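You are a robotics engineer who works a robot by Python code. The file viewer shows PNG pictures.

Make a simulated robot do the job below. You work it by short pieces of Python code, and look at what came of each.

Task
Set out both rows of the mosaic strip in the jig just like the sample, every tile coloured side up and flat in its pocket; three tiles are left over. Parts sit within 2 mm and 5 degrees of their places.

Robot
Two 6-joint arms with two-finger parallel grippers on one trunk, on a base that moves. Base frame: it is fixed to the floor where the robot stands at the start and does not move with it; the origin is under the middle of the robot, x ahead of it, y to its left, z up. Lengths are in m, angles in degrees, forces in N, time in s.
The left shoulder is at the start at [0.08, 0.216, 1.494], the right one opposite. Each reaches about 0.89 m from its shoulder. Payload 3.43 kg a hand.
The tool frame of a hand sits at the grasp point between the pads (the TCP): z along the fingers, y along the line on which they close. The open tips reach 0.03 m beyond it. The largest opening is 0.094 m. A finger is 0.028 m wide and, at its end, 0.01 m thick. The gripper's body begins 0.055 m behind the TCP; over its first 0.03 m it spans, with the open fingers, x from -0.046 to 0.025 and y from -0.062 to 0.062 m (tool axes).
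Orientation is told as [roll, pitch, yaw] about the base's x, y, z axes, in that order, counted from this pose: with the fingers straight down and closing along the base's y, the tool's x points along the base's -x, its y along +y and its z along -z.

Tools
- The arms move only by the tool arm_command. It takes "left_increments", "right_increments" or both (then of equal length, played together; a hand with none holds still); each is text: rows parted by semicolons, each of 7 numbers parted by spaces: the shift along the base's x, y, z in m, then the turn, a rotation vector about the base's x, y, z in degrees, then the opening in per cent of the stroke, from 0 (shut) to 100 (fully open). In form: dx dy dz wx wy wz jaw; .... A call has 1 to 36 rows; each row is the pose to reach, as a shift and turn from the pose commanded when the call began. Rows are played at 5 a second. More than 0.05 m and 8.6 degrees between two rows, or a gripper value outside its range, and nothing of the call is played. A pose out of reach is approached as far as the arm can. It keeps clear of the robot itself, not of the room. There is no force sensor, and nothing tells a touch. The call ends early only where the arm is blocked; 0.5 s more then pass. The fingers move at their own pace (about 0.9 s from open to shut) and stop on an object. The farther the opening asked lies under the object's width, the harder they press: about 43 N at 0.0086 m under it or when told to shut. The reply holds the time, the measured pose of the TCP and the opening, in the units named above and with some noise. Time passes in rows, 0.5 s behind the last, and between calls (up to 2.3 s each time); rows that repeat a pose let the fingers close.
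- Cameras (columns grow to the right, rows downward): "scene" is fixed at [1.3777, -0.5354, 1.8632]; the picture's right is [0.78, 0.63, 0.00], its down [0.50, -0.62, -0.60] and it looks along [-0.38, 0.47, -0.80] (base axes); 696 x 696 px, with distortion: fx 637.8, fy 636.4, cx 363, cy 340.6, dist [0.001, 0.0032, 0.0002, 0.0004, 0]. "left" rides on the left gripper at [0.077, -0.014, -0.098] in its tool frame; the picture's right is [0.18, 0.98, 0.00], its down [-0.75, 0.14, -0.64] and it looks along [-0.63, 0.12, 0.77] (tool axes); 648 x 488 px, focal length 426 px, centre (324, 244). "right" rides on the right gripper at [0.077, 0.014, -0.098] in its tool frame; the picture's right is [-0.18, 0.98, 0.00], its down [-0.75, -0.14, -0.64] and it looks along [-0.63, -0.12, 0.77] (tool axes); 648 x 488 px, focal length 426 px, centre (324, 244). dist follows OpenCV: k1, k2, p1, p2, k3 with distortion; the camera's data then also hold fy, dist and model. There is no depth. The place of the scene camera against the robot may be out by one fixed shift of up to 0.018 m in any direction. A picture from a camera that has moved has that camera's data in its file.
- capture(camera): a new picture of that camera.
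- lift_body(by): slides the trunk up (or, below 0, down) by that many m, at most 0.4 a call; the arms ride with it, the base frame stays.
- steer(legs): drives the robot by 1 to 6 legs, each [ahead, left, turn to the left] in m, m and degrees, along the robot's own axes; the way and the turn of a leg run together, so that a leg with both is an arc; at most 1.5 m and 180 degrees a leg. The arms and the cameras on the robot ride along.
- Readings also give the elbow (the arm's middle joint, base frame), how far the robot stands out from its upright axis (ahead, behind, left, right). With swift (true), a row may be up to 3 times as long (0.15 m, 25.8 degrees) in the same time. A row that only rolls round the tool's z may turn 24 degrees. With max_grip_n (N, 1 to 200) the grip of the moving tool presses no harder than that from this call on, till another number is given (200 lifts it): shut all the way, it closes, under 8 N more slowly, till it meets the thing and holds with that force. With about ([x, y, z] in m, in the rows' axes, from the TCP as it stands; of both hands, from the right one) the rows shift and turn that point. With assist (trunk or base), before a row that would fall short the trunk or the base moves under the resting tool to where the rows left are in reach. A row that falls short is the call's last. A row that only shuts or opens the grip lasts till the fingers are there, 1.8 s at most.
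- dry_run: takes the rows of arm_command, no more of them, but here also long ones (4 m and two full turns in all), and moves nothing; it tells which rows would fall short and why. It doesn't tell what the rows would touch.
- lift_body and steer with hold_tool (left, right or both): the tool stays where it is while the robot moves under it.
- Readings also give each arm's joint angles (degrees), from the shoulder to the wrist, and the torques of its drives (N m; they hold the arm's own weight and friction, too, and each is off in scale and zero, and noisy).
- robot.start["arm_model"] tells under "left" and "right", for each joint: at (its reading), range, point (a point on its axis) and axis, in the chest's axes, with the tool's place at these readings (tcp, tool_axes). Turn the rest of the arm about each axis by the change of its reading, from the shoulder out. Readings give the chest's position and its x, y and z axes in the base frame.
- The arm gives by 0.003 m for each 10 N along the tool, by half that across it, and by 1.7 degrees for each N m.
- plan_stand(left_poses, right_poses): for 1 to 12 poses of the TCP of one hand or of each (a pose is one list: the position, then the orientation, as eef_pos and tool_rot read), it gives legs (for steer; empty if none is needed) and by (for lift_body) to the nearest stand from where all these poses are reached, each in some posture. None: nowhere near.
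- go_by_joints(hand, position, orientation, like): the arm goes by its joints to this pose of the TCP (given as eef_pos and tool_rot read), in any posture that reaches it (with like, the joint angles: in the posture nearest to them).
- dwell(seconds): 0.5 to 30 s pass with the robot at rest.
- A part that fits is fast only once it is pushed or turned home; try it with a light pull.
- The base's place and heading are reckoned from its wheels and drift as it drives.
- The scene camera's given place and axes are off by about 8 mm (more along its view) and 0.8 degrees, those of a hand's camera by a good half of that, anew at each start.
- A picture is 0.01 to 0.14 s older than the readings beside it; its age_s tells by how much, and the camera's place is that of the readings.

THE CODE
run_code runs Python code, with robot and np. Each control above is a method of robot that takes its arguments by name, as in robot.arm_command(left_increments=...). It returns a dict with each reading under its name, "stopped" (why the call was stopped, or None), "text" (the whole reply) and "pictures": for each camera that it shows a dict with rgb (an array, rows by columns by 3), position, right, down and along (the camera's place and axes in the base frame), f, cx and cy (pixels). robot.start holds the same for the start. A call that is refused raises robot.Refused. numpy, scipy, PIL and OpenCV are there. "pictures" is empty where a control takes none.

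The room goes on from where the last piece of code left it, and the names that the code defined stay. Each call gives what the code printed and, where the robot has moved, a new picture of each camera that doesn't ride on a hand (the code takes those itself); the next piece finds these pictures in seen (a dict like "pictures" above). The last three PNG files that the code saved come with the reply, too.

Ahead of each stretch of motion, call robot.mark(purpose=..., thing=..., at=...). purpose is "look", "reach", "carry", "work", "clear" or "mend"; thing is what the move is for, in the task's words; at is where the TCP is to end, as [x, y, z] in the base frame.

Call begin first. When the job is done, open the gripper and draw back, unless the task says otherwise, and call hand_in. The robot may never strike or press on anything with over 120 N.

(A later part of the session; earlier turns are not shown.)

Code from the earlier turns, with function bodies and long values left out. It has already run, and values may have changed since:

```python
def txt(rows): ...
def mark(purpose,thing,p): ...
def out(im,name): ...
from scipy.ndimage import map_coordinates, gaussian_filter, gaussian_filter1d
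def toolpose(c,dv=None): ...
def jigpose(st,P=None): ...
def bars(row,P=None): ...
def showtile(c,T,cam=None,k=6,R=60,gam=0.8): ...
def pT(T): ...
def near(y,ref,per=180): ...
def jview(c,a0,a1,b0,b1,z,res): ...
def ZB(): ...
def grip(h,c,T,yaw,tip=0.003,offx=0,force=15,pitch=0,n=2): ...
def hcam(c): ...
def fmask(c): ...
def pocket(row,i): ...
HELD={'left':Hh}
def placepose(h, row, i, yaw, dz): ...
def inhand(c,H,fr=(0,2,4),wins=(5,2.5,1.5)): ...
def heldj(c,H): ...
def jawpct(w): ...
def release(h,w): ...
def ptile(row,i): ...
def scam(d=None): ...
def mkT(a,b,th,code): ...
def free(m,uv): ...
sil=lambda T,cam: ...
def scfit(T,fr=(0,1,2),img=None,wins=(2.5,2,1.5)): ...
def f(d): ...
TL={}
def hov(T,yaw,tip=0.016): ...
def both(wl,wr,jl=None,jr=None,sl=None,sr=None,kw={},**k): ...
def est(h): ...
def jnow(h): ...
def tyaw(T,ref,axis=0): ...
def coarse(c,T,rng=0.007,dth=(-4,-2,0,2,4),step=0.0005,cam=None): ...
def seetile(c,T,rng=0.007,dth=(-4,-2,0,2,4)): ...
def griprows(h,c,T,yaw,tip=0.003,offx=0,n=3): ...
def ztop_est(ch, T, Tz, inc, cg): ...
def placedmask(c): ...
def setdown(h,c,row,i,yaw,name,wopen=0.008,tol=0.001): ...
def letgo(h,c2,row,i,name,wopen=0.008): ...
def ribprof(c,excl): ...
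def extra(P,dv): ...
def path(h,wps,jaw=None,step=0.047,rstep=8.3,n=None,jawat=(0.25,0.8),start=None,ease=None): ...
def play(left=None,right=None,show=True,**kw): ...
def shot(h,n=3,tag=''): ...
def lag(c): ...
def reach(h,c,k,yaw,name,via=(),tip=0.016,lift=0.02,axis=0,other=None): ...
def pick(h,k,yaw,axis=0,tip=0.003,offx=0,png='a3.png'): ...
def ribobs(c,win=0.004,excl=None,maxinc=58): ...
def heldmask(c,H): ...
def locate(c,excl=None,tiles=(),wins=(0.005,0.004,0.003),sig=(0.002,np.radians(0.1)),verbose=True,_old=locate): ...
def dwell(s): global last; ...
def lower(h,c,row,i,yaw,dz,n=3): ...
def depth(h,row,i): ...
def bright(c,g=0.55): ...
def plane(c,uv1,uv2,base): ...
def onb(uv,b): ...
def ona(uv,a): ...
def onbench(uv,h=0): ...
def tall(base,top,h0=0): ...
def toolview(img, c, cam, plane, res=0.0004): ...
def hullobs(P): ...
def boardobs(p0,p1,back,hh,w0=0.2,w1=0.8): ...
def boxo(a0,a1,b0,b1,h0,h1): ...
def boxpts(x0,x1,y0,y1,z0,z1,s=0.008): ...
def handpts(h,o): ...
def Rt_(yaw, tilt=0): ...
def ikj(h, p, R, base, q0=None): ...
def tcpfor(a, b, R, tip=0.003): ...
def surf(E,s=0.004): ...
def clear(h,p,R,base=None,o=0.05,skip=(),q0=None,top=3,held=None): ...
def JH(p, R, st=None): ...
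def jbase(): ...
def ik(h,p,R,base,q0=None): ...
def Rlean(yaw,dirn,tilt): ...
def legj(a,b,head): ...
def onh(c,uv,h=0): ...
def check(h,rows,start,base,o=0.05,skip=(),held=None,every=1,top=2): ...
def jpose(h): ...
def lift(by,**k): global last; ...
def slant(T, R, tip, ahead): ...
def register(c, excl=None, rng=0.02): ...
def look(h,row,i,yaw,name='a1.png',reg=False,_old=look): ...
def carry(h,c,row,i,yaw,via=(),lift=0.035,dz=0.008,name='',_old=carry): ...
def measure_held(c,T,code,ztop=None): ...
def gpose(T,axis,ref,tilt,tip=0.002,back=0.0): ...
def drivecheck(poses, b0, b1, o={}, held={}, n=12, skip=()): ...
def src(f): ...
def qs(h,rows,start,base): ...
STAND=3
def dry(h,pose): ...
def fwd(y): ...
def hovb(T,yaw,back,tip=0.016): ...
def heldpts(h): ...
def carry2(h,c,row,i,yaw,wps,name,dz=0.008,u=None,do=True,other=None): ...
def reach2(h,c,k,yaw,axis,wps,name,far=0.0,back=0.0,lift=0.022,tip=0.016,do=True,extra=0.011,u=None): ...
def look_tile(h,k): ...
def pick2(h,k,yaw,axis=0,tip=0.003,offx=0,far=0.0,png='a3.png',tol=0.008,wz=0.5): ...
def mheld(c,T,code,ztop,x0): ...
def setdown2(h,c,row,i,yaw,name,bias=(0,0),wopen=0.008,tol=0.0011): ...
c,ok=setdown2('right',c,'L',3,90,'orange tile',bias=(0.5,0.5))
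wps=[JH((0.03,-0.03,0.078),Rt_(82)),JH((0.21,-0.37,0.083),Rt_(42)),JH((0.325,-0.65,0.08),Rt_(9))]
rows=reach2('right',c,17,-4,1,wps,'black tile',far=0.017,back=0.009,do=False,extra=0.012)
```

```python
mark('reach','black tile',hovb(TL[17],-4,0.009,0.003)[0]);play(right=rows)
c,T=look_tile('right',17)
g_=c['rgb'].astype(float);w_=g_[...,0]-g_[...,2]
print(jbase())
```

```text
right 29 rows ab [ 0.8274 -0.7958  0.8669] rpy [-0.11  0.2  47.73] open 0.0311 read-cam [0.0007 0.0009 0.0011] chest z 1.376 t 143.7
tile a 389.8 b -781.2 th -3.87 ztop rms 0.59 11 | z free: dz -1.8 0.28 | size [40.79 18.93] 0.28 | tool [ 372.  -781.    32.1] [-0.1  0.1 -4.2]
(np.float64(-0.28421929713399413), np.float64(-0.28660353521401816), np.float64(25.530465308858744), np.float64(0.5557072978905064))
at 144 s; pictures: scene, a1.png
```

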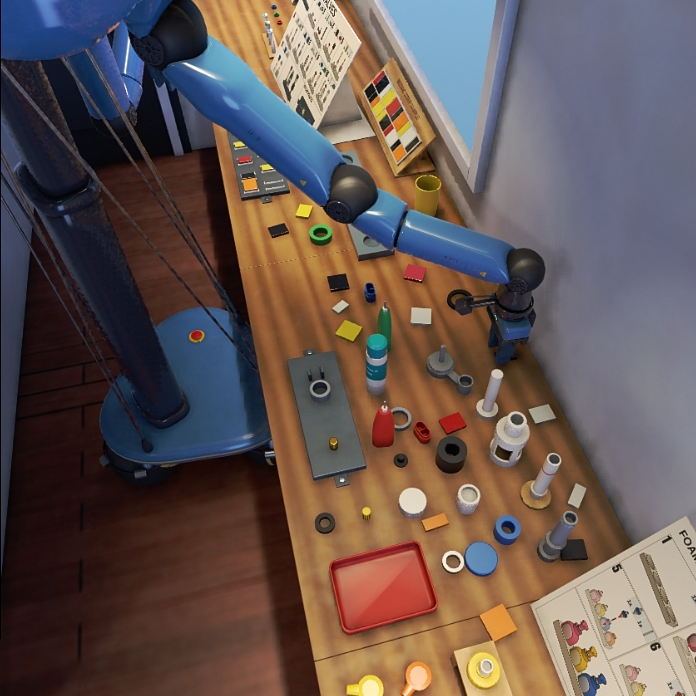

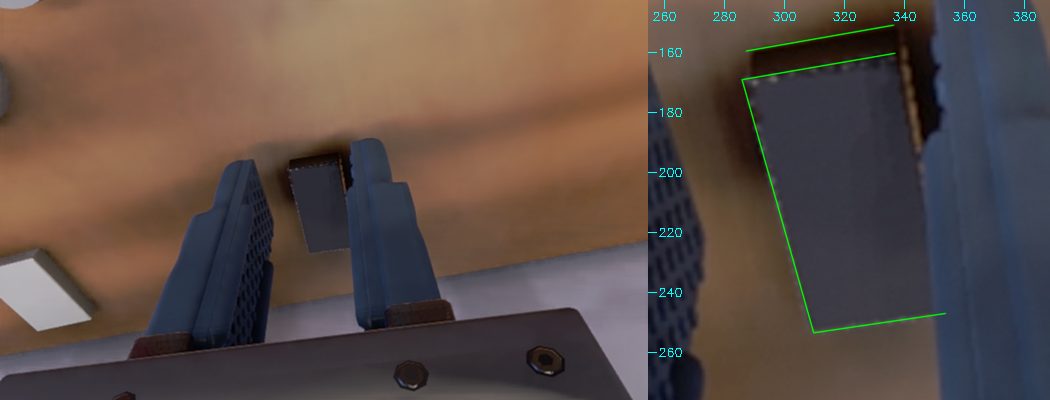

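```python
for u,v0 in((30,350),(90,339),(280,302),(480,268),(600,246)):
    col=gaussian_filter(w_[:,u-3:u+4].mean(1),1);d=np.diff(col);v=v0-12+np.argmin(d[v0-12:v0+12])+.5;print(u,v,onh(c,np.array([u,v]),0.0).round(4))
try:
    T18,_,_=seetile(c,TL[18],0.009);print(pT(TL[18]))
except Exception as e: print(e)
c17=c
TL[17]=T.copy()
g=pick2('right',17,-4,1,offx=0.009,far=0.017,wz=0.15,tip=0.0033)
```

```text
30 350.5 [ 0.4454 -0.9651  0.    ]
90 339.5 [ 0.4454 -0.9269  0.    ]
280 305.5 [ 0.4459 -0.8182  0.    ]
480 269.5 [ 0.4462 -0.7203  0.    ]
600 248.5 [ 0.4467 -0.6682  0.    ]
tile a 403.1 b -923.8 th 2.46 ztop  rms 0.4 12 | z free: dz 0.12 0.39 | size [41.33 31.76] 0.34 | tool [ 372.  -781.    32.1] [-0.1  0.1 -4.2]
a 406.0 b -924.1 th 2.09 ztop -7.31 size 41.43 x 31.41 x 7.23
tile a 389.8 b -781.3 th -3.87 ztop rms 0.59 11 | z free: dz -1.8 0.28 | size [40.79 18.93] 0.28 | tool [ 372.  -781.    32.1] [-0.1  0.1 -4.2]
right inc [ 0.0053  0.0072 -0.0136  0.1638 -0.0394  0.3679 32.9087]
right 4 rows ab [ 0.8388 -0.7961  0.852 ] rpy [ 0.08 -0.26 48.36] open 0.0186 read-cam [ 0.0004 -0.0012  0.0012] chest z 1.376 t 146.2
tool z 18.49 17.25
[(np.float64(7.56), 5, 0.14), (np.float64(9.2), 7, 0.68), (np.float64(9.2), 7, 0.68), (np.float64(9.2), 7, 0.68), (np.float64(14.04), 4, 0.15)]
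held a 7.6 b 0.0 th -0.73 ztop -25.45 size 41.44 x 18.98 x 7.36 rms 0.14 5 | free width 41.44 0.18 x 7.56 th -0.75 | tip over bottom 2.81
at 146 s; pictures: scene, a3.png
```

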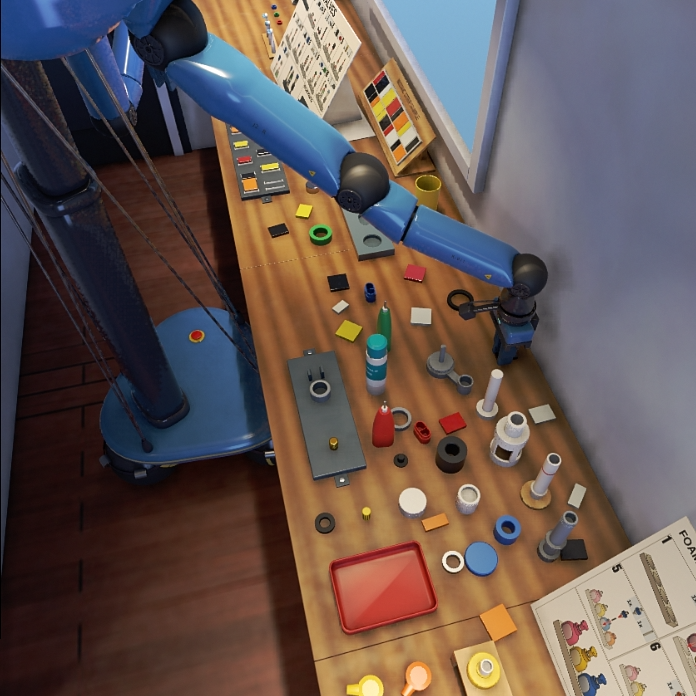

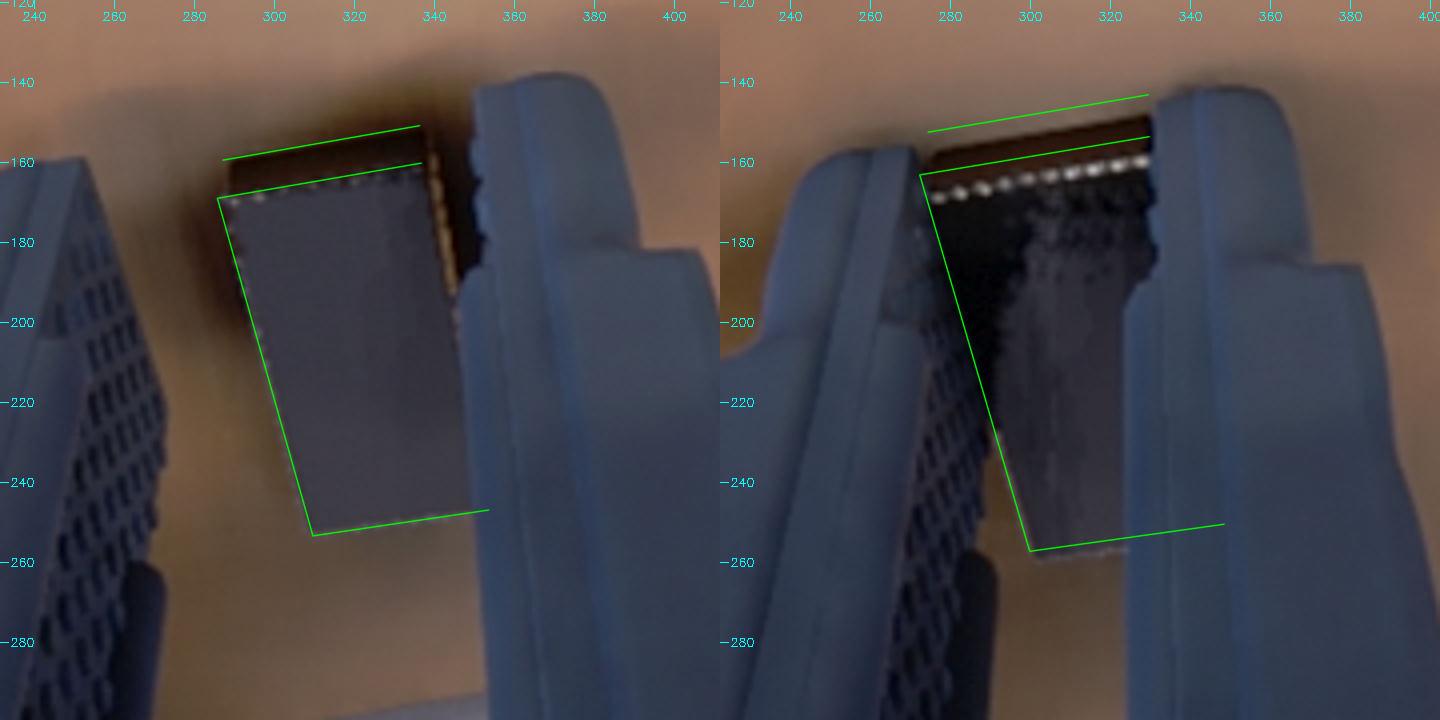

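```python
H=HELD['right'].copy();H[0]=0.0092;H[2]=0
for fr in((0,),(0,3),(0,4)):
    H2,o,e=inhand(g,H,fr,(2,1.5));print(fr,pT(H2),len(o),round(e,2))
H[3]=-0.026;H2,o,e=inhand(g,H,(0,),(2,1.5));H2[2]=np.radians(0.2);print(pT(H2),e);HELD['right']=H2
out(showtile(g,H2,hcam(g),R=70,k=6,gam=.7),'a3.png')
TL[18][:3]=T18[:3]
wps=[JH((0.366,-0.772,0.056),Rt_(-4)),JH((0.31,-0.63,0.081),Rt_(-3)),JH((0.19,-0.39,0.082),Rt_(-2))]
rows=carry2('right',g,'U',10,0,wps,'black tile',do=False);print(len(rows));print(qs('right',rows,toolpose(g),jbase())[-8:])
```

```text
(0,) a 9.2 b 0.0 th 0.00 ztop -25.45 size 41.44 x 18.98 x 7.36 7 0.73
(0, 3) a 10.3 b 0.0 th 0.00 ztop -27.47 size 41.44 x 18.98 x 7.36 7 0.03
(0, 4) a 8.9 b 0.0 th 0.00 ztop -25.45 size 40.70 x 18.98 x 7.36 7 0.03
a 9.5 b 0.0 th 0.20 ztop -26.00 size 41.44 x 18.98 x 7.36 0.5258511138124992
right worst (28, 'wall', 'box') (58, 'whitepost', 'body') row 0 of 20 [ 0.371 -0.777  0.05 ] | max ik err 0.0 | end (63, 'bluefun', 'held') [ -39.   -4.    0.  114.    0. -109.   64.]
20
[[ 149 -332   81    2   -8    0  122    0 -114   25    0]
 [ 124 -297   80   -6   -9    0  123    0 -114   33    0]
 [  99 -262   78  -15   -9    0  122    0 -113   41    0]
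 [  73 -228   76  -23   -8    0  121    0 -113   49    0]
 [  49 -195   72  -31   -7    0  119    0 -112   57    0]
 [  32 -170   66  -36   -5    0  116    0 -111   62    0]
 [  24 -160   58  -38   -4    0  114    0 -110   64    0]
 [  22 -157   57  -39   -4    0  114    0 -109   64    0]]
at 146 s; pictures: a3.png
```

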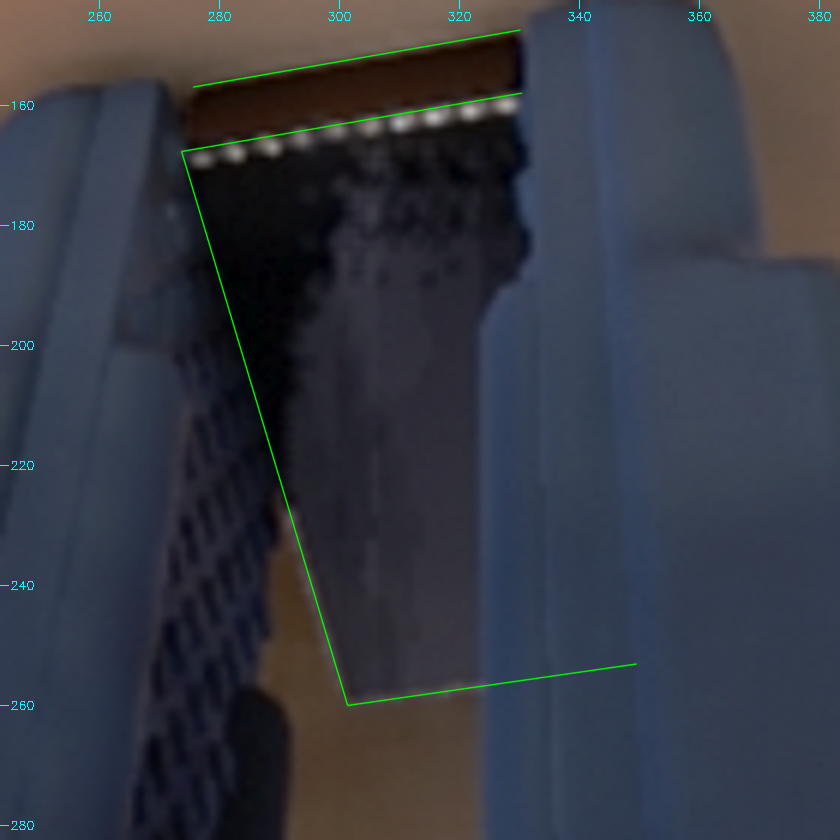

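```python
mark('carry','black tile',placepose('right','U',10,0,-0.003)[0]);play(right=rows)
c=look('right','U',10,0)
```

```text
right 20 rows ab [ 0.4904 -0.1656  0.8767] rpy [-0.29  0.15 51.59] open 0.0187 read-cam [ 0.0002 -0.0002  0.0008] chest z 1.376 t 150.5
locate 76 n 8 15 rms 0.16 dv [-0.23 -0.17  1.52  0.38 -1.26  1.07] sd [0.09 0.07 0.15] tool [  21.78 -157.55   43.19] [-0.3   0.03 -0.33]
in hand now dx 0.19 dth -0.13 rms 0.04 n 3 | bottom off centre [-0.25 -0.55] z 9.83 yaw -0.13
at 150 s; pictures: scene, a1.png
```

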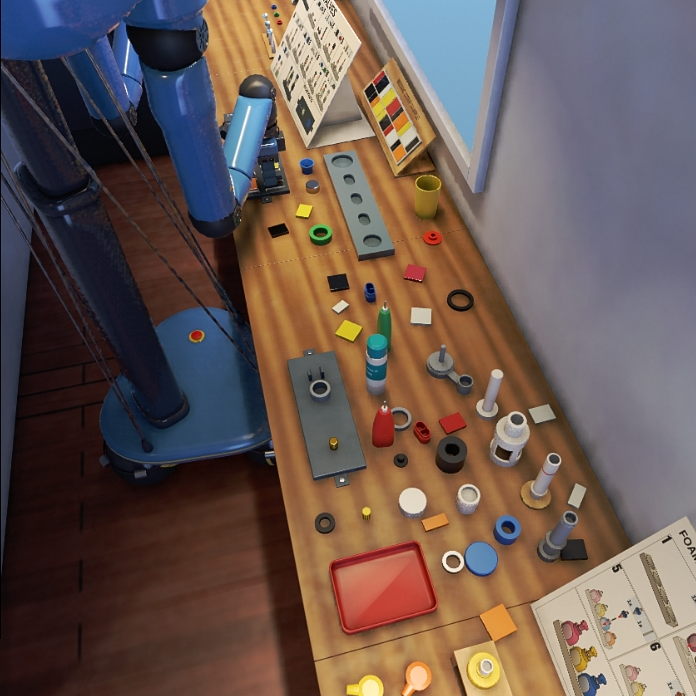

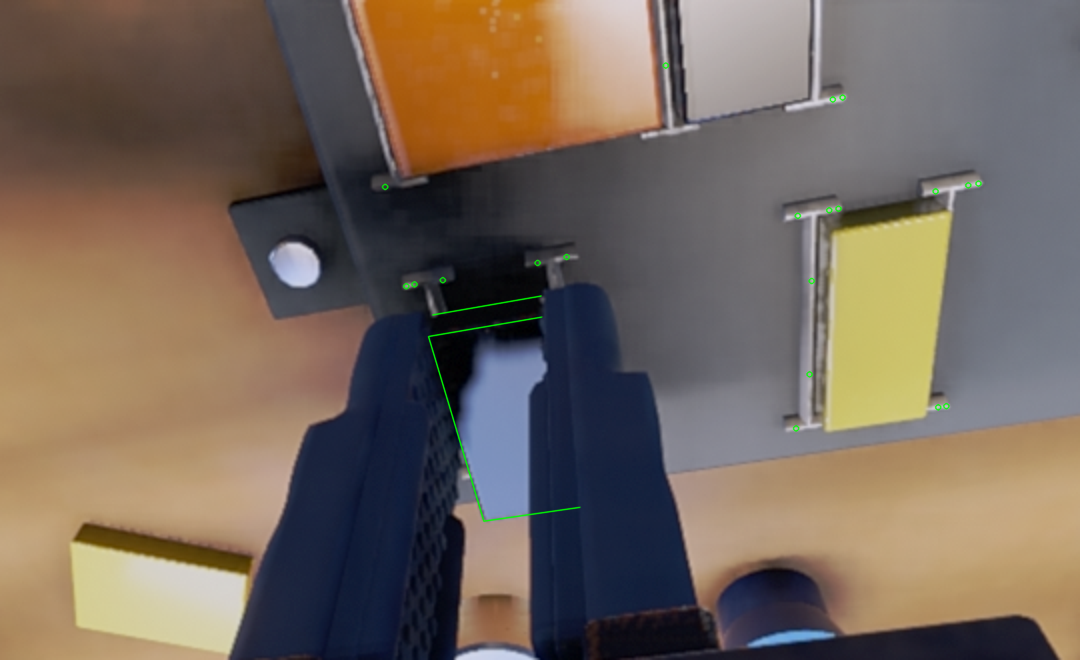

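```python
c,ok=setdown2('right',c,'U',10,0,'black tile',wopen=0.007)
```

```text
inc [-0.0001  0.0004 -0.0128  0.2134  0.2182  0.1319  0.    ]
right 3 rows ab [ 0.4901 -0.1638  0.865 ] rpy [ 0.14 -0.02 51.64] open 0.0187 read-cam [ 0.0007 -0.0012  0.0003] chest z 1.3761 t 151.4
locate 77 n 5 9 rms 0.08 dv [ 1.    0.17  0.76 -0.35 -0.27  1.01] sd [0.07 0.08 0.14] tool [  22.32 -157.08   30.5 ] [ 0.14 -0.07 -0.28]
in hand now dx -0.28 dth 3.92 rms 0.52 n 3 | bottom off centre [0.34 0.19] z -2.85 yaw -0.08
right 1 rows ab [ 0.4916 -0.1643  0.8645] rpy [ 0.05  0.03 51.61] open 0.0259 read-cam [-0.0016 -0.0008  0.0005] chest z 1.376 t 151.9
locate 78 n 5 10 rms 0.1 dv [ 0.28 -0.31  0.93  0.67 -0.14  2.53] sd [0.07 0.08 0.12] tool [  22.41 -156.17   30.25] [ 0.09 -0.06 -0.22]
set: off [-0.12  0.  ] -0.05 rms 0.05 3
at 152 s; pictures: scene, a1.png, a2.png
```

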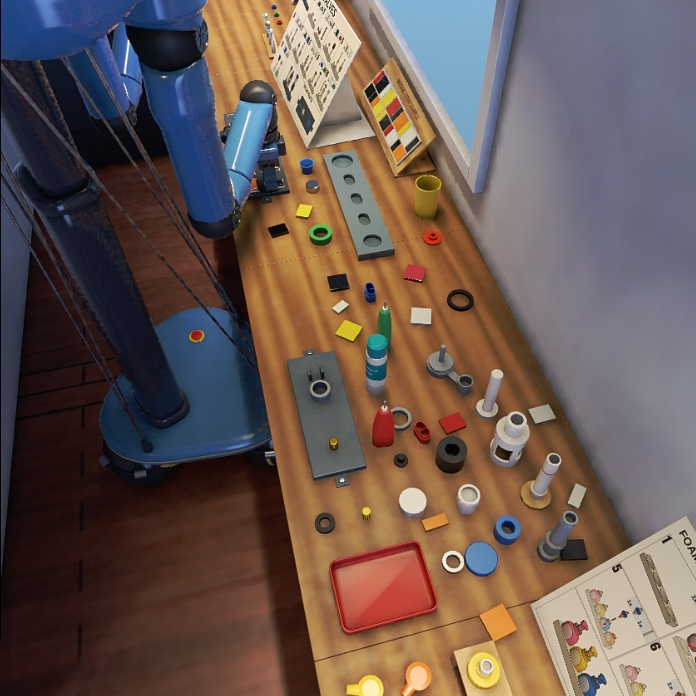

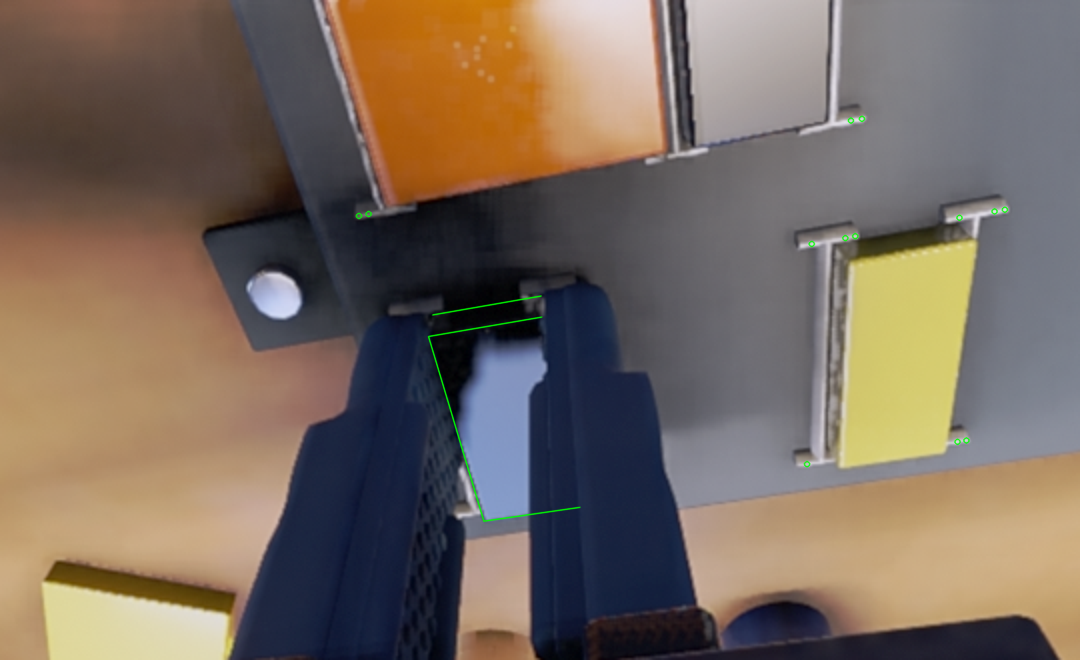

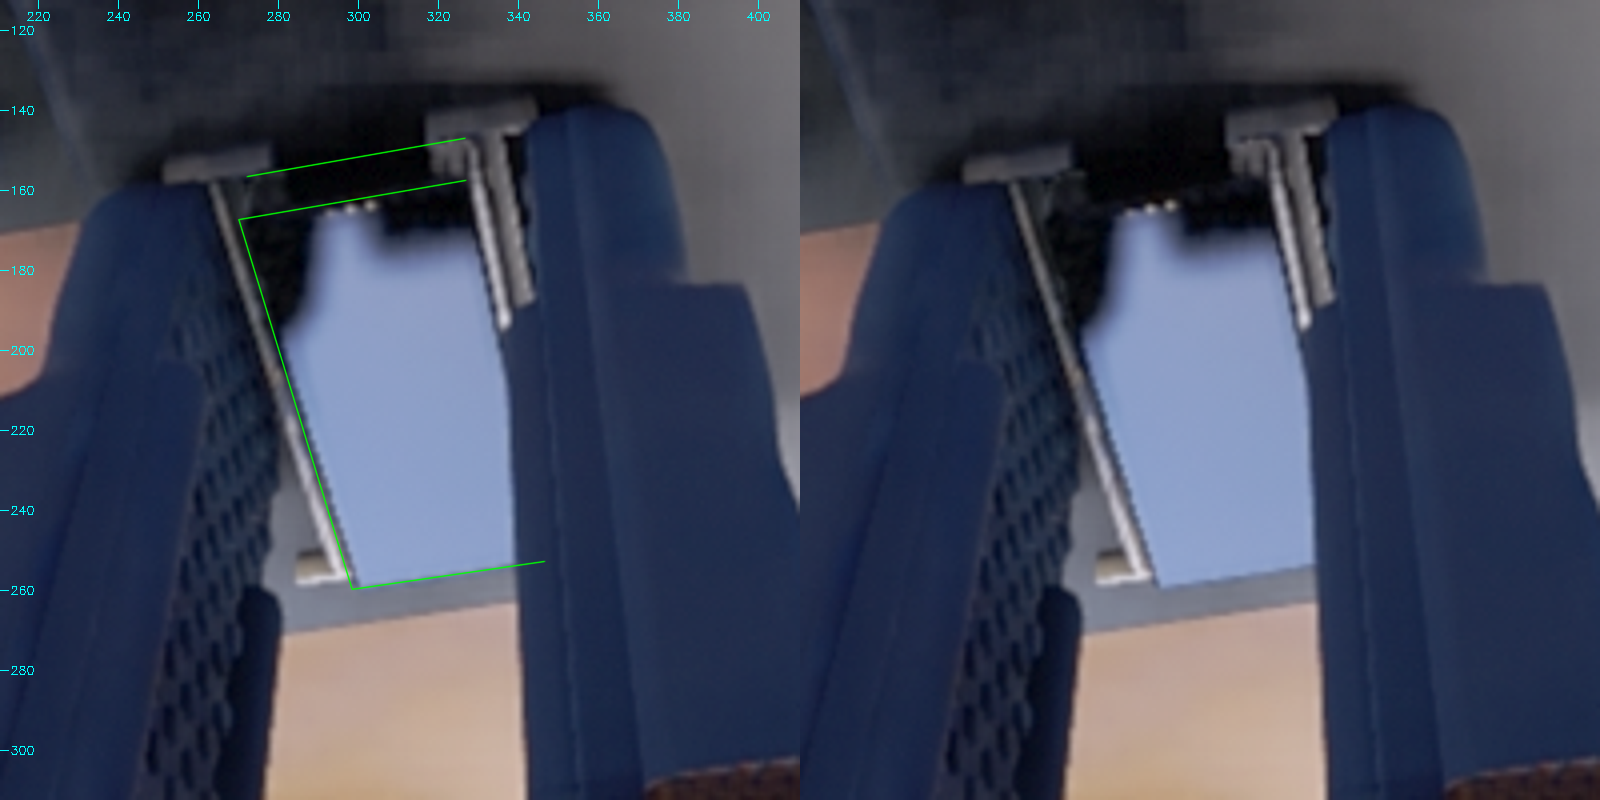

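```python
for ax,ref in((0,71),(1,-19)):
    p,R,y=gpose(TL[14],ax,ref,0,0.003,0);print(y,clear('right',p,R,jbase(),0.052))
wps=[JH((0.05,-0.205,0.078),Rt_(10)),JH((0.20,-0.47,0.083),Rt_(50))]
rows=reach2('right',c,14,71,0,wps,'white tile',do=False)
print(qs('right',rows,toolpose(c),jbase()));print(robot.dry_run(right_increments=txt(rows))['text'],len(rows))
```

```text
71.3596676178042 ([(19, 'green', 'cam'), (52, 'bluecap', 'fingers'), (70, 'pin', 'cam')], array([  53.,   11.,    0.,   91.,   -0., -102.,  -99.]), np.float64(0.0))
-18.640332382195794 ([(43, 'green', 'body'), (61, 'pinbase', 'fingers'), (73, 'pin', 'body')], array([  53.,   11.,    0.,   91.,   -0., -102.,   -9.]), np.float64(0.0))
right worst (11, 'bluecap', 'fingers') (48, 'green', 'cam') row 11 of 16 [ 0.232 -0.56   0.074] | max ik err 0.0 | end (19, 'green', 'cam') [  53.   12.    0.   93.   -0. -104.  -99.]
[[  22 -156   66  -38   -4    0  115    0 -111   64    0]
 [  35 -179   76  -34   -5    0  118    0 -113   54    0]
 [  59 -220   79  -26   -9    0  122    0 -113   40    0]
 [  80 -256   80  -18  -11    0  124    0 -113   26    0]
 [ 102 -293   81   -9  -12    0  125    0 -113   11    0]
 [ 123 -330   82    0  -12    0  125    0 -114   -3    0]
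 [ 145 -367   82    9  -10    0  124    0 -114  -18    0]
 [ 166 -404   83   17   -8    0  122    0 -114  -32    0]
 [ 186 -441   83   24   -6    0  120    0 -114  -45    0]
 [ 204 -479   83   31   -3    0  117    0 -114  -57    0]
 [ 219 -519   80   38    0    0  113    0 -113  -69    0]
 [ 232 -560   74   43    4    0  108    0 -112  -80    0]
 [ 245 -600   66   48    7    0  102    0 -109  -90    0]
 [ 254 -627   56   51   10    0   97    0 -107  -96    0]
 [ 258 -640   48   53   11    0   93    0 -105  -98    0]
 [ 259 -642   46   53   12    0   93    0 -104  -99    0]]
every row is in reach 16
at 152 s; pictures: scene
```

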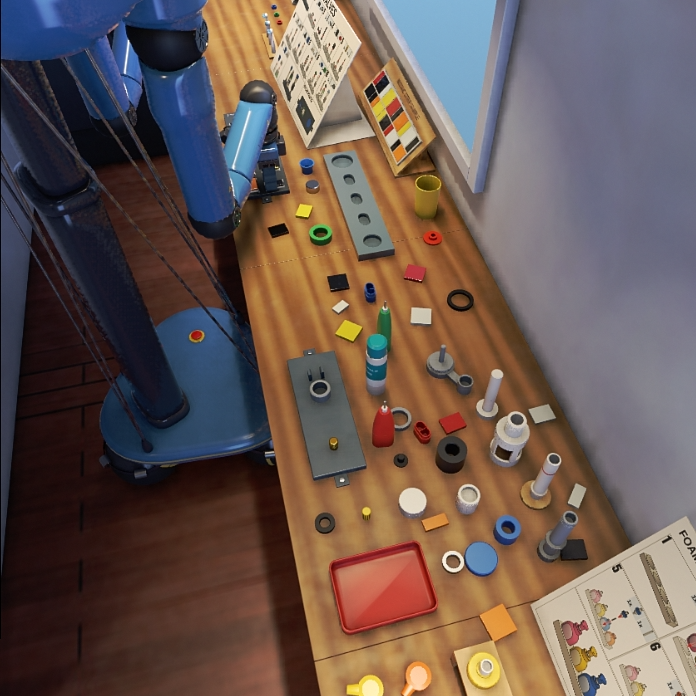

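```python
wps=[JH((0.055,-0.205,0.078),Rt_(-2)),JH((0.225,-0.47,0.083),Rt_(-13))]
rows=reach2('right',c,14,-19,1,wps,'white tile',do=False)
m=check('right',rows,toolpose(c),jbase(),0.04);assert m>=18
mark('reach','white tile',hovb(TL[14],-19,0,0.003)[0]);play(right=rows)
c,T=look_tile('right',14)
```

```text
right worst (37, 'bluecap', 'fingers') (100, 'green', 'body') row 11 of 16 [ 0.246 -0.555  0.075] | max ik err 0.0 | end (43, 'green', 'body') [  53.   12.    0.   93.   -0. -104.   -9.]
right worst (37, 'bluecap', 'fingers') (100, 'green', 'body') row 11 of 16 [ 0.246 -0.555  0.075] | max ik err 0.0 | end (43, 'green', 'body') [  53.   12.    0.   93.   -0. -104.   -9.]
right 16 rows ab [ 0.72   -0.654   0.8654] rpy [ 0.25  0.25 33.38] open 0.0527 read-cam [ 0.0006 -0.0011 -0.0004] chest z 1.376 t 155.4
tile a 258.0 b -642.6 th -19.96 zto rms 0.24 16 | z free: dz -0.14 0.23 | size [41.24 41.53] 0.15 | tool [ 261.  -641.9   29.8] [  0.3   0.2 -18.6]
at 155 s; pictures: scene, a1.png
```

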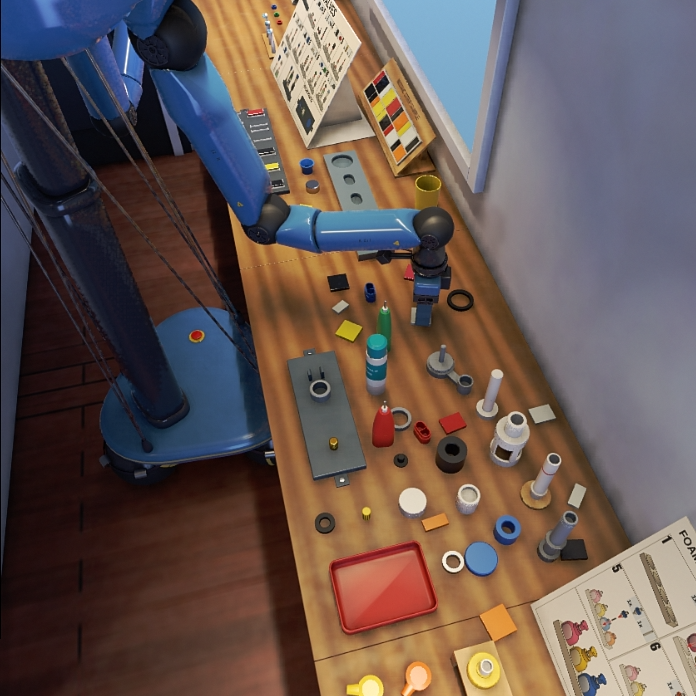

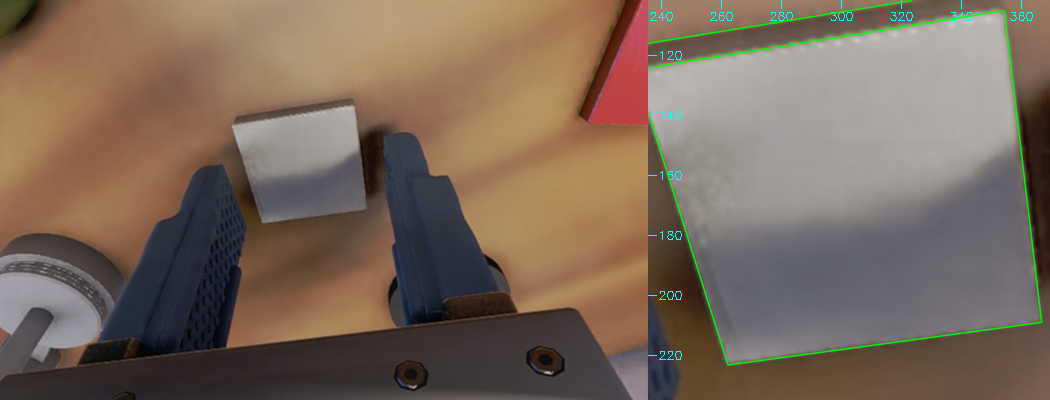

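```python
TL[14]=T.copy()
g=pick2('right',14,-20,1,wz=0.5)
wps=[JH((0.257,-0.634,0.056),Rt_(-17)),JH((0.225,-0.48,0.082),Rt_(15)),JH((0.11,-0.27,0.082),Rt_(60))]
rows=carry2('right',g,'U',9,90,wps,'white tile',do=False);print(len(rows));print(qs('right',rows,toolpose(g),jbase()))
```

```text
tile a 258.0 b -642.6 th -19.96 zto rms 0.24 16 | z free: dz -0.14 0.23 | size [41.24 41.53] 0.15 | tool [ 261.  -641.9   29.8] [  0.3   0.2 -18.6]
right inc [-0.0013 -0.0028 -0.0114 -0.132  -0.3294 -1.3582 55.7748]
right 4 rows ab [ 0.7152 -0.6539  0.8529] rpy [-0.32 -0.1  31.88] open 0.0413 read-cam [ 0.0007 -0.0008  0.0004] chest z 1.376 t 157.8
tool z 18.4 17.69
[(np.float64(-2.71), 3, 0.84), (np.float64(-0.8), 5, 0.08), (np.float64(0.6), 10, 0.06), (np.float64(0.6), 10, 0.06), (np.float64(3.7), 6, 0.44)]
held a 0.6 b 0.0 th -0.13 ztop -25.42 size 41.44 x 41.44 x 7.36 rms 0.06 10 | free width 41.48 0.03 x 0.61 th -0.13 | tip over bottom 2.79
right worst (38, 'bluefun', 'fingers') (96, 'board1', 'held') row 13 of 16 [ 0.04  -0.141  0.067] | max ik err 0.0 | end (42, 'bluefun', 'fingers') [ -39.    1.    0.  108.    0. -109.  -25.]
16
[[ 257 -635   55   52   11    0   95    0 -106   -9    0]
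 [ 256 -611   66   49   10    0   99    0 -109  -13    0]
 [ 250 -570   75   44    7    0  104    0 -111  -17    0]
 [ 239 -522   80   37    3    0  109    0 -113  -19    0]
 [ 224 -479   82   31    0    0  113    0 -114  -21    0]
 [ 206 -439   82   24   -3    0  117    0 -114  -22    0]
 [ 184 -399   82   17   -6    0  120    0 -114  -23    0]
 [ 161 -359   82    8   -8    0  122    0 -114  -23    0]
 [ 138 -319   82   -1   -9    0  123    0 -114  -23    0]
 [ 115 -280   82  -10   -9    0  122    0 -114  -22    0]
 [  95 -242   81  -18   -7    0  121    0 -114  -23    0]
 [  75 -205   79  -26   -5    0  119    0 -113  -24    0]
 [  56 -169   74  -32   -3    0  115    0 -112  -26    0]
 [  40 -141   67  -37    0    0  111    0 -111  -26    0]
 [  33 -127   58  -39    1    0  108    0 -109  -25    0]
 [  31 -124   56  -39    1    0  108    0 -109  -25    0]]
at 158 s; pictures: scene, a3.png
```

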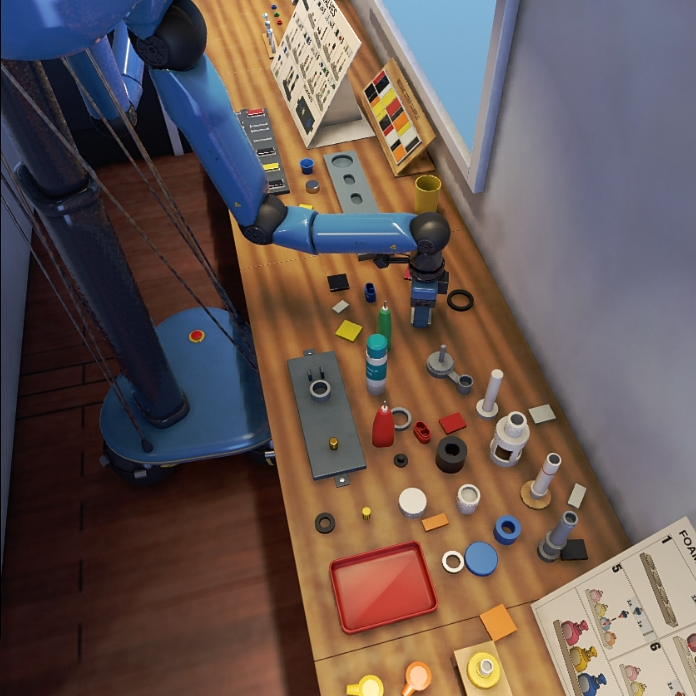

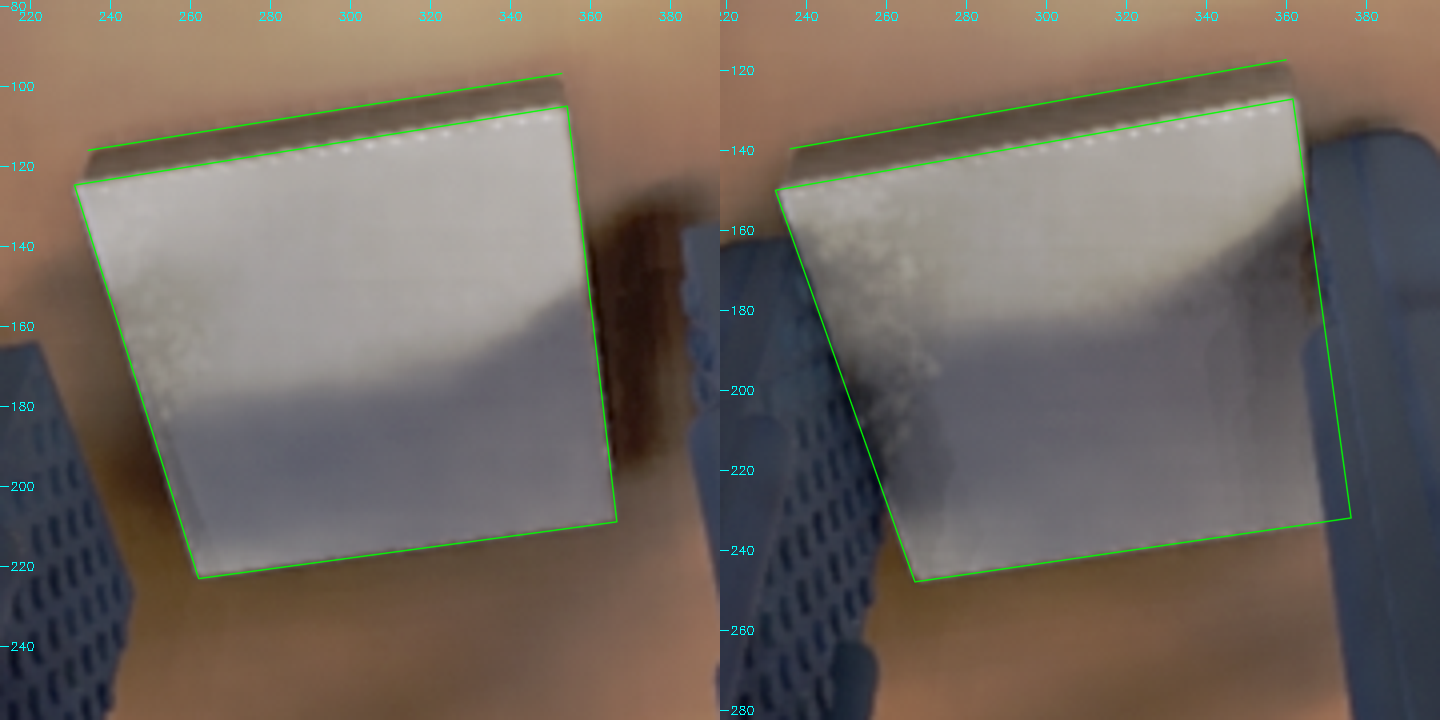

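```python
mark('carry','white tile',placepose('right','U',9,90,-0.003)[0]);play(right=rows)
c=look('right','U',9,90)
```

```text
right 16 rows ab [ 0.4994 -0.1335  0.8761] rpy [  0.19   0.13 142.04] open 0.0413 read-cam [0.0022 0.0017 0.0012] chest z 1.376 t 161.3
locate 82 n 8 8 rms 0.53 dv [ 0.13  0.56  0.19 -0.36  2.07  1.2 ] sd [0.07 0.09 0.16] tool [  32.42 -125.41   41.5 ] [ 0.22  0.02 90.13]
in hand now dx -0.09 dth -0.10 rms 0.15 n 10 | bottom off centre [ 0.79 -1.28] z 8.71 yaw 0.19
at 161 s; pictures: scene, a1.png
```

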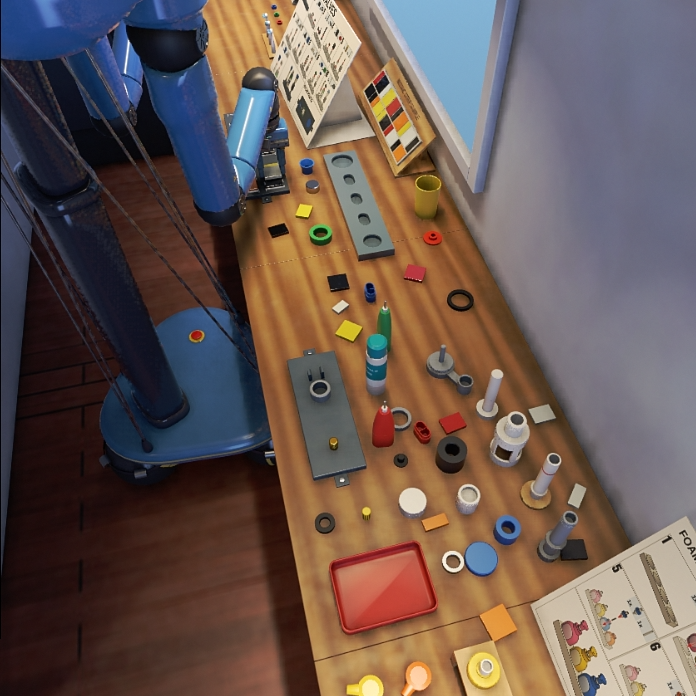

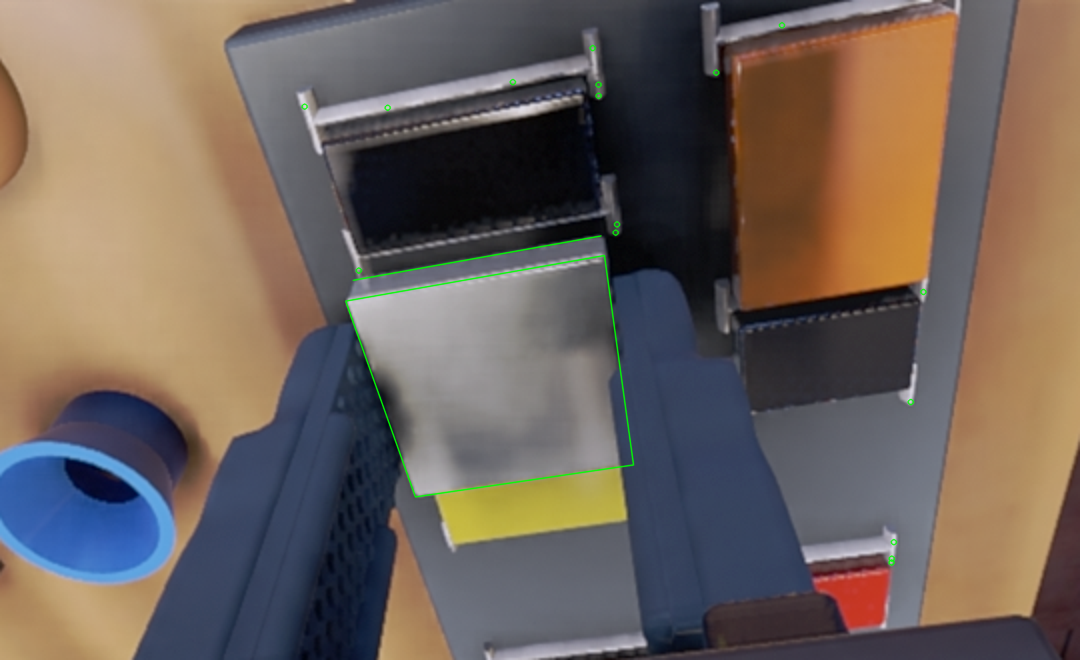

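```python
c,ok=setdown2('right',c,'U',9,90,'white tile')
```

```text
inc [-0.0016  0.     -0.0117  0.1885 -0.1223 -0.1947  0.    ]
right 3 rows ab [ 0.4989 -0.133   0.8657] rpy [  0.05   0.1  141.98] open 0.0413 read-cam [0.0006 0.001  0.0001] chest z 1.3761 t 162.1
locate 83 n 8 6 rms 0.46 dv [-0.18  0.86  0.14  0.21  0.99 -0.  ] sd [0.05 0.07 0.15] tool [  31.14 -124.03   30.48] [ 0.02  0.02 89.99]
in hand now dx -0.32 dth -0.16 rms 0.37 n 10 | bottom off centre [-0.37  0.1 ] z -2.3 yaw 0.06
right 1 rows ab [ 0.5    -0.1332  0.8646] rpy [ -0.08   0.1  142.03] open 0.049 read-cam [-0.001   0.0006  0.0011] chest z 1.3759 t 162.7
locate 84 n 10 6 rms 0.44 dv [-0.3   0.55 -0.89 -3.86 -0.13 -0.94] sd [0.06 0.07 0.12] tool [  31.22 -123.8    28.87] [ 0.04  0.21 89.99]
set: off [-0.77  0.3 ] 0.24 rms 0.01 5
at 163 s; pictures: scene, a1.png, a2.png
```

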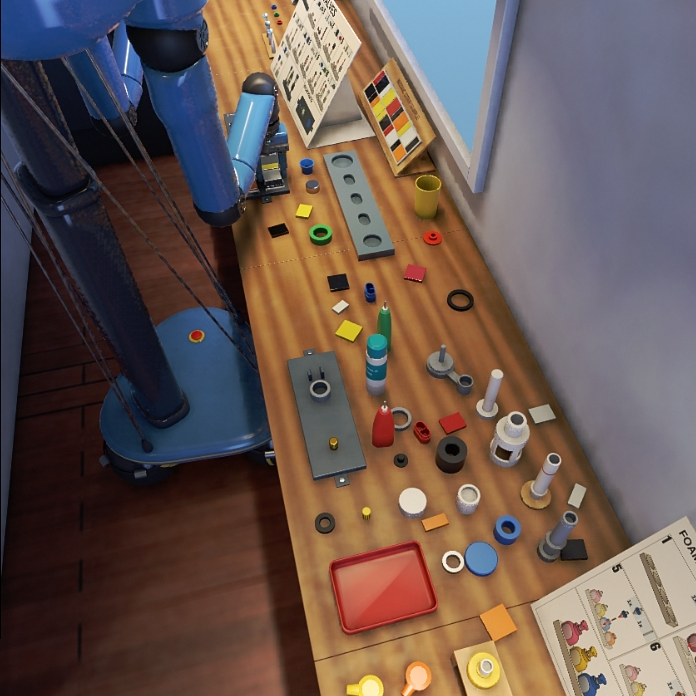

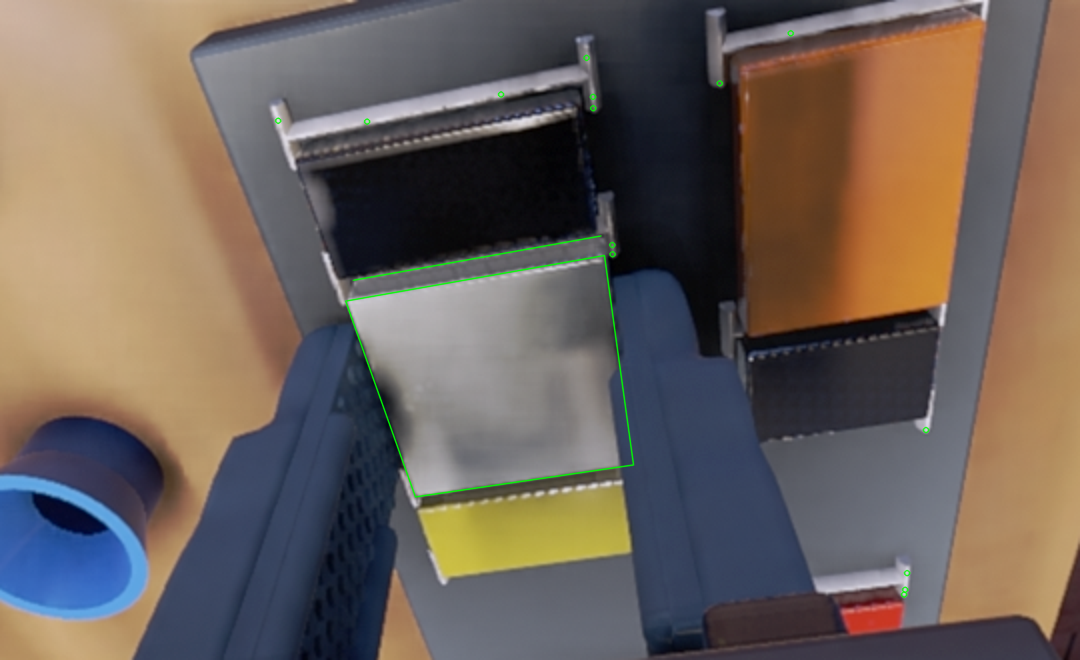

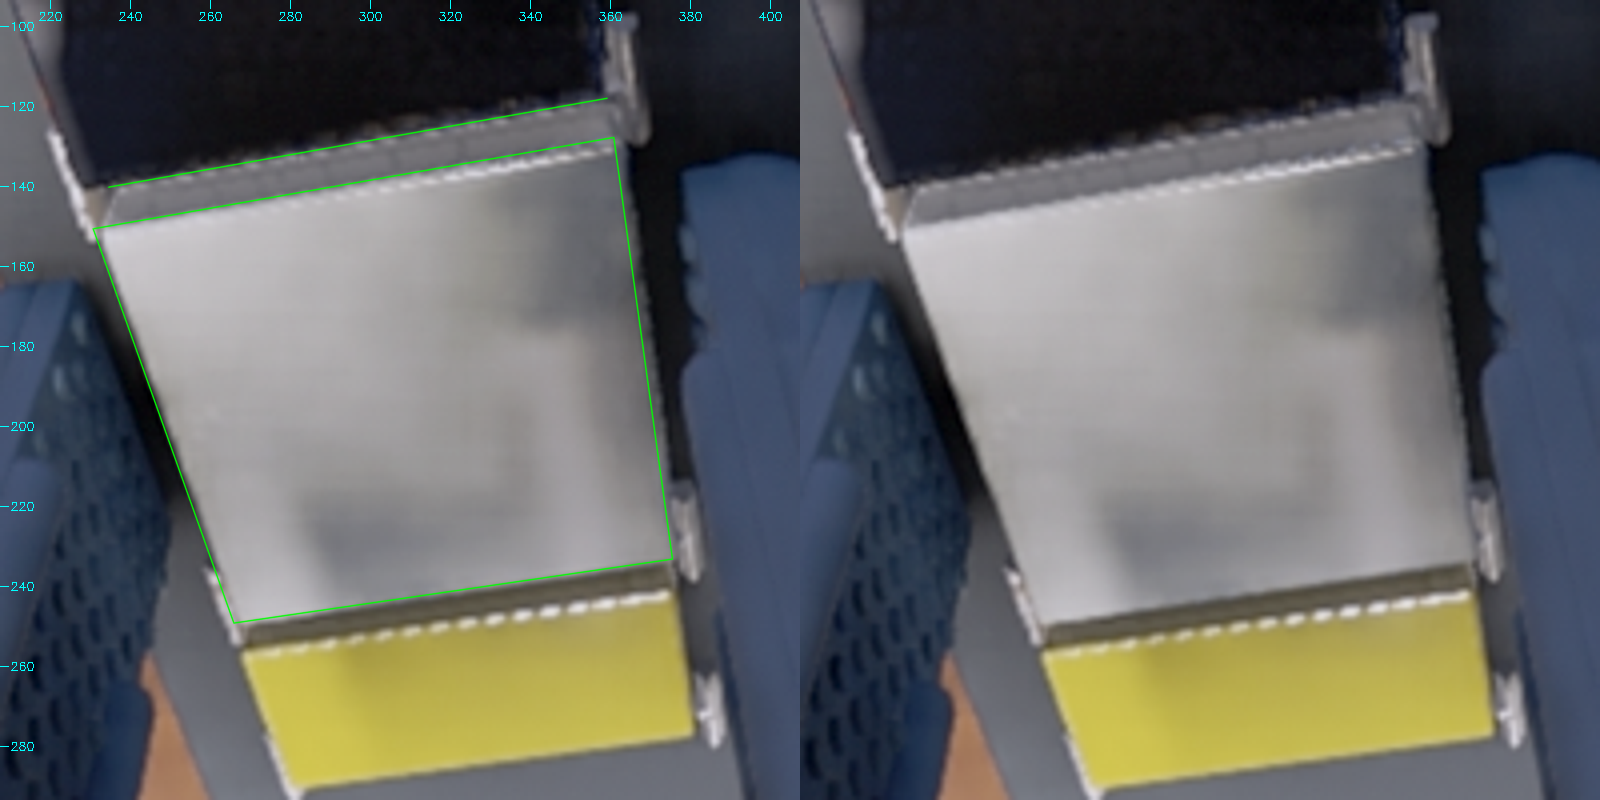

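```python
wps=[JH((0.058,-0.17,0.078),Rt_(87)),JH((0.20,-0.39,0.08),Rt_(70))]
rows=reach2('right',c,13,61,0,wps,'red tile',do=False)
m=check('right',rows,toolpose(c),jbase(),0.04);print(qs('right',rows,toolpose(c),jbase())[:,:3].T);assert m>=18
mark('reach','red tile',hovb(TL[13],61,0,0.003)[0]);play(right=rows)
c,T=look_tile('right',13)
```

```text
right worst (39, 'bluefun', 'fingers') (112, 'board1', 'fingers') row 1 of 14 [ 0.046 -0.149  0.076] | max ik err 0.0 | end (70, 'bluecap', 'fingers') [  36.    9.    0.   96.   -0. -105.  -72.]
right worst (39, 'bluefun', 'fingers') (112, 'board1', 'fingers') row 1 of 14 [ 0.046 -0.149  0.076] | max ik err 0.0 | end (70, 'bluecap', 'fingers') [  36.    9.    0.   96.   -0. -105.  -72.]
[[  31   46   70   93  117  141  165  189  212  235  258  274  281  283]
 [-124 -149 -190 -226 -263 -299 -336 -372 -409 -446 -482 -508 -519 -522]
 [  65   76   78   79   79   80   80   80   79   74   66   56   48   46]]
right 14 rows ab [ 0.7422 -0.5338  0.8665] rpy [  0.07   0.05 112.78] open 0.0543 read-cam [ 0.0012 -0.0008  0.0008] chest z 1.376 t 166.1
tile a 282.3 b -522.3 th -30.57 zto rms 0.52 16 | z free: dz -1.12 0.29 | size [40.99 41.17] 0.25 | tool [ 281.1 -521.5   31.6] [ 0.  -0.  60.8]
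at 166 s; pictures: scene, a1.png
```

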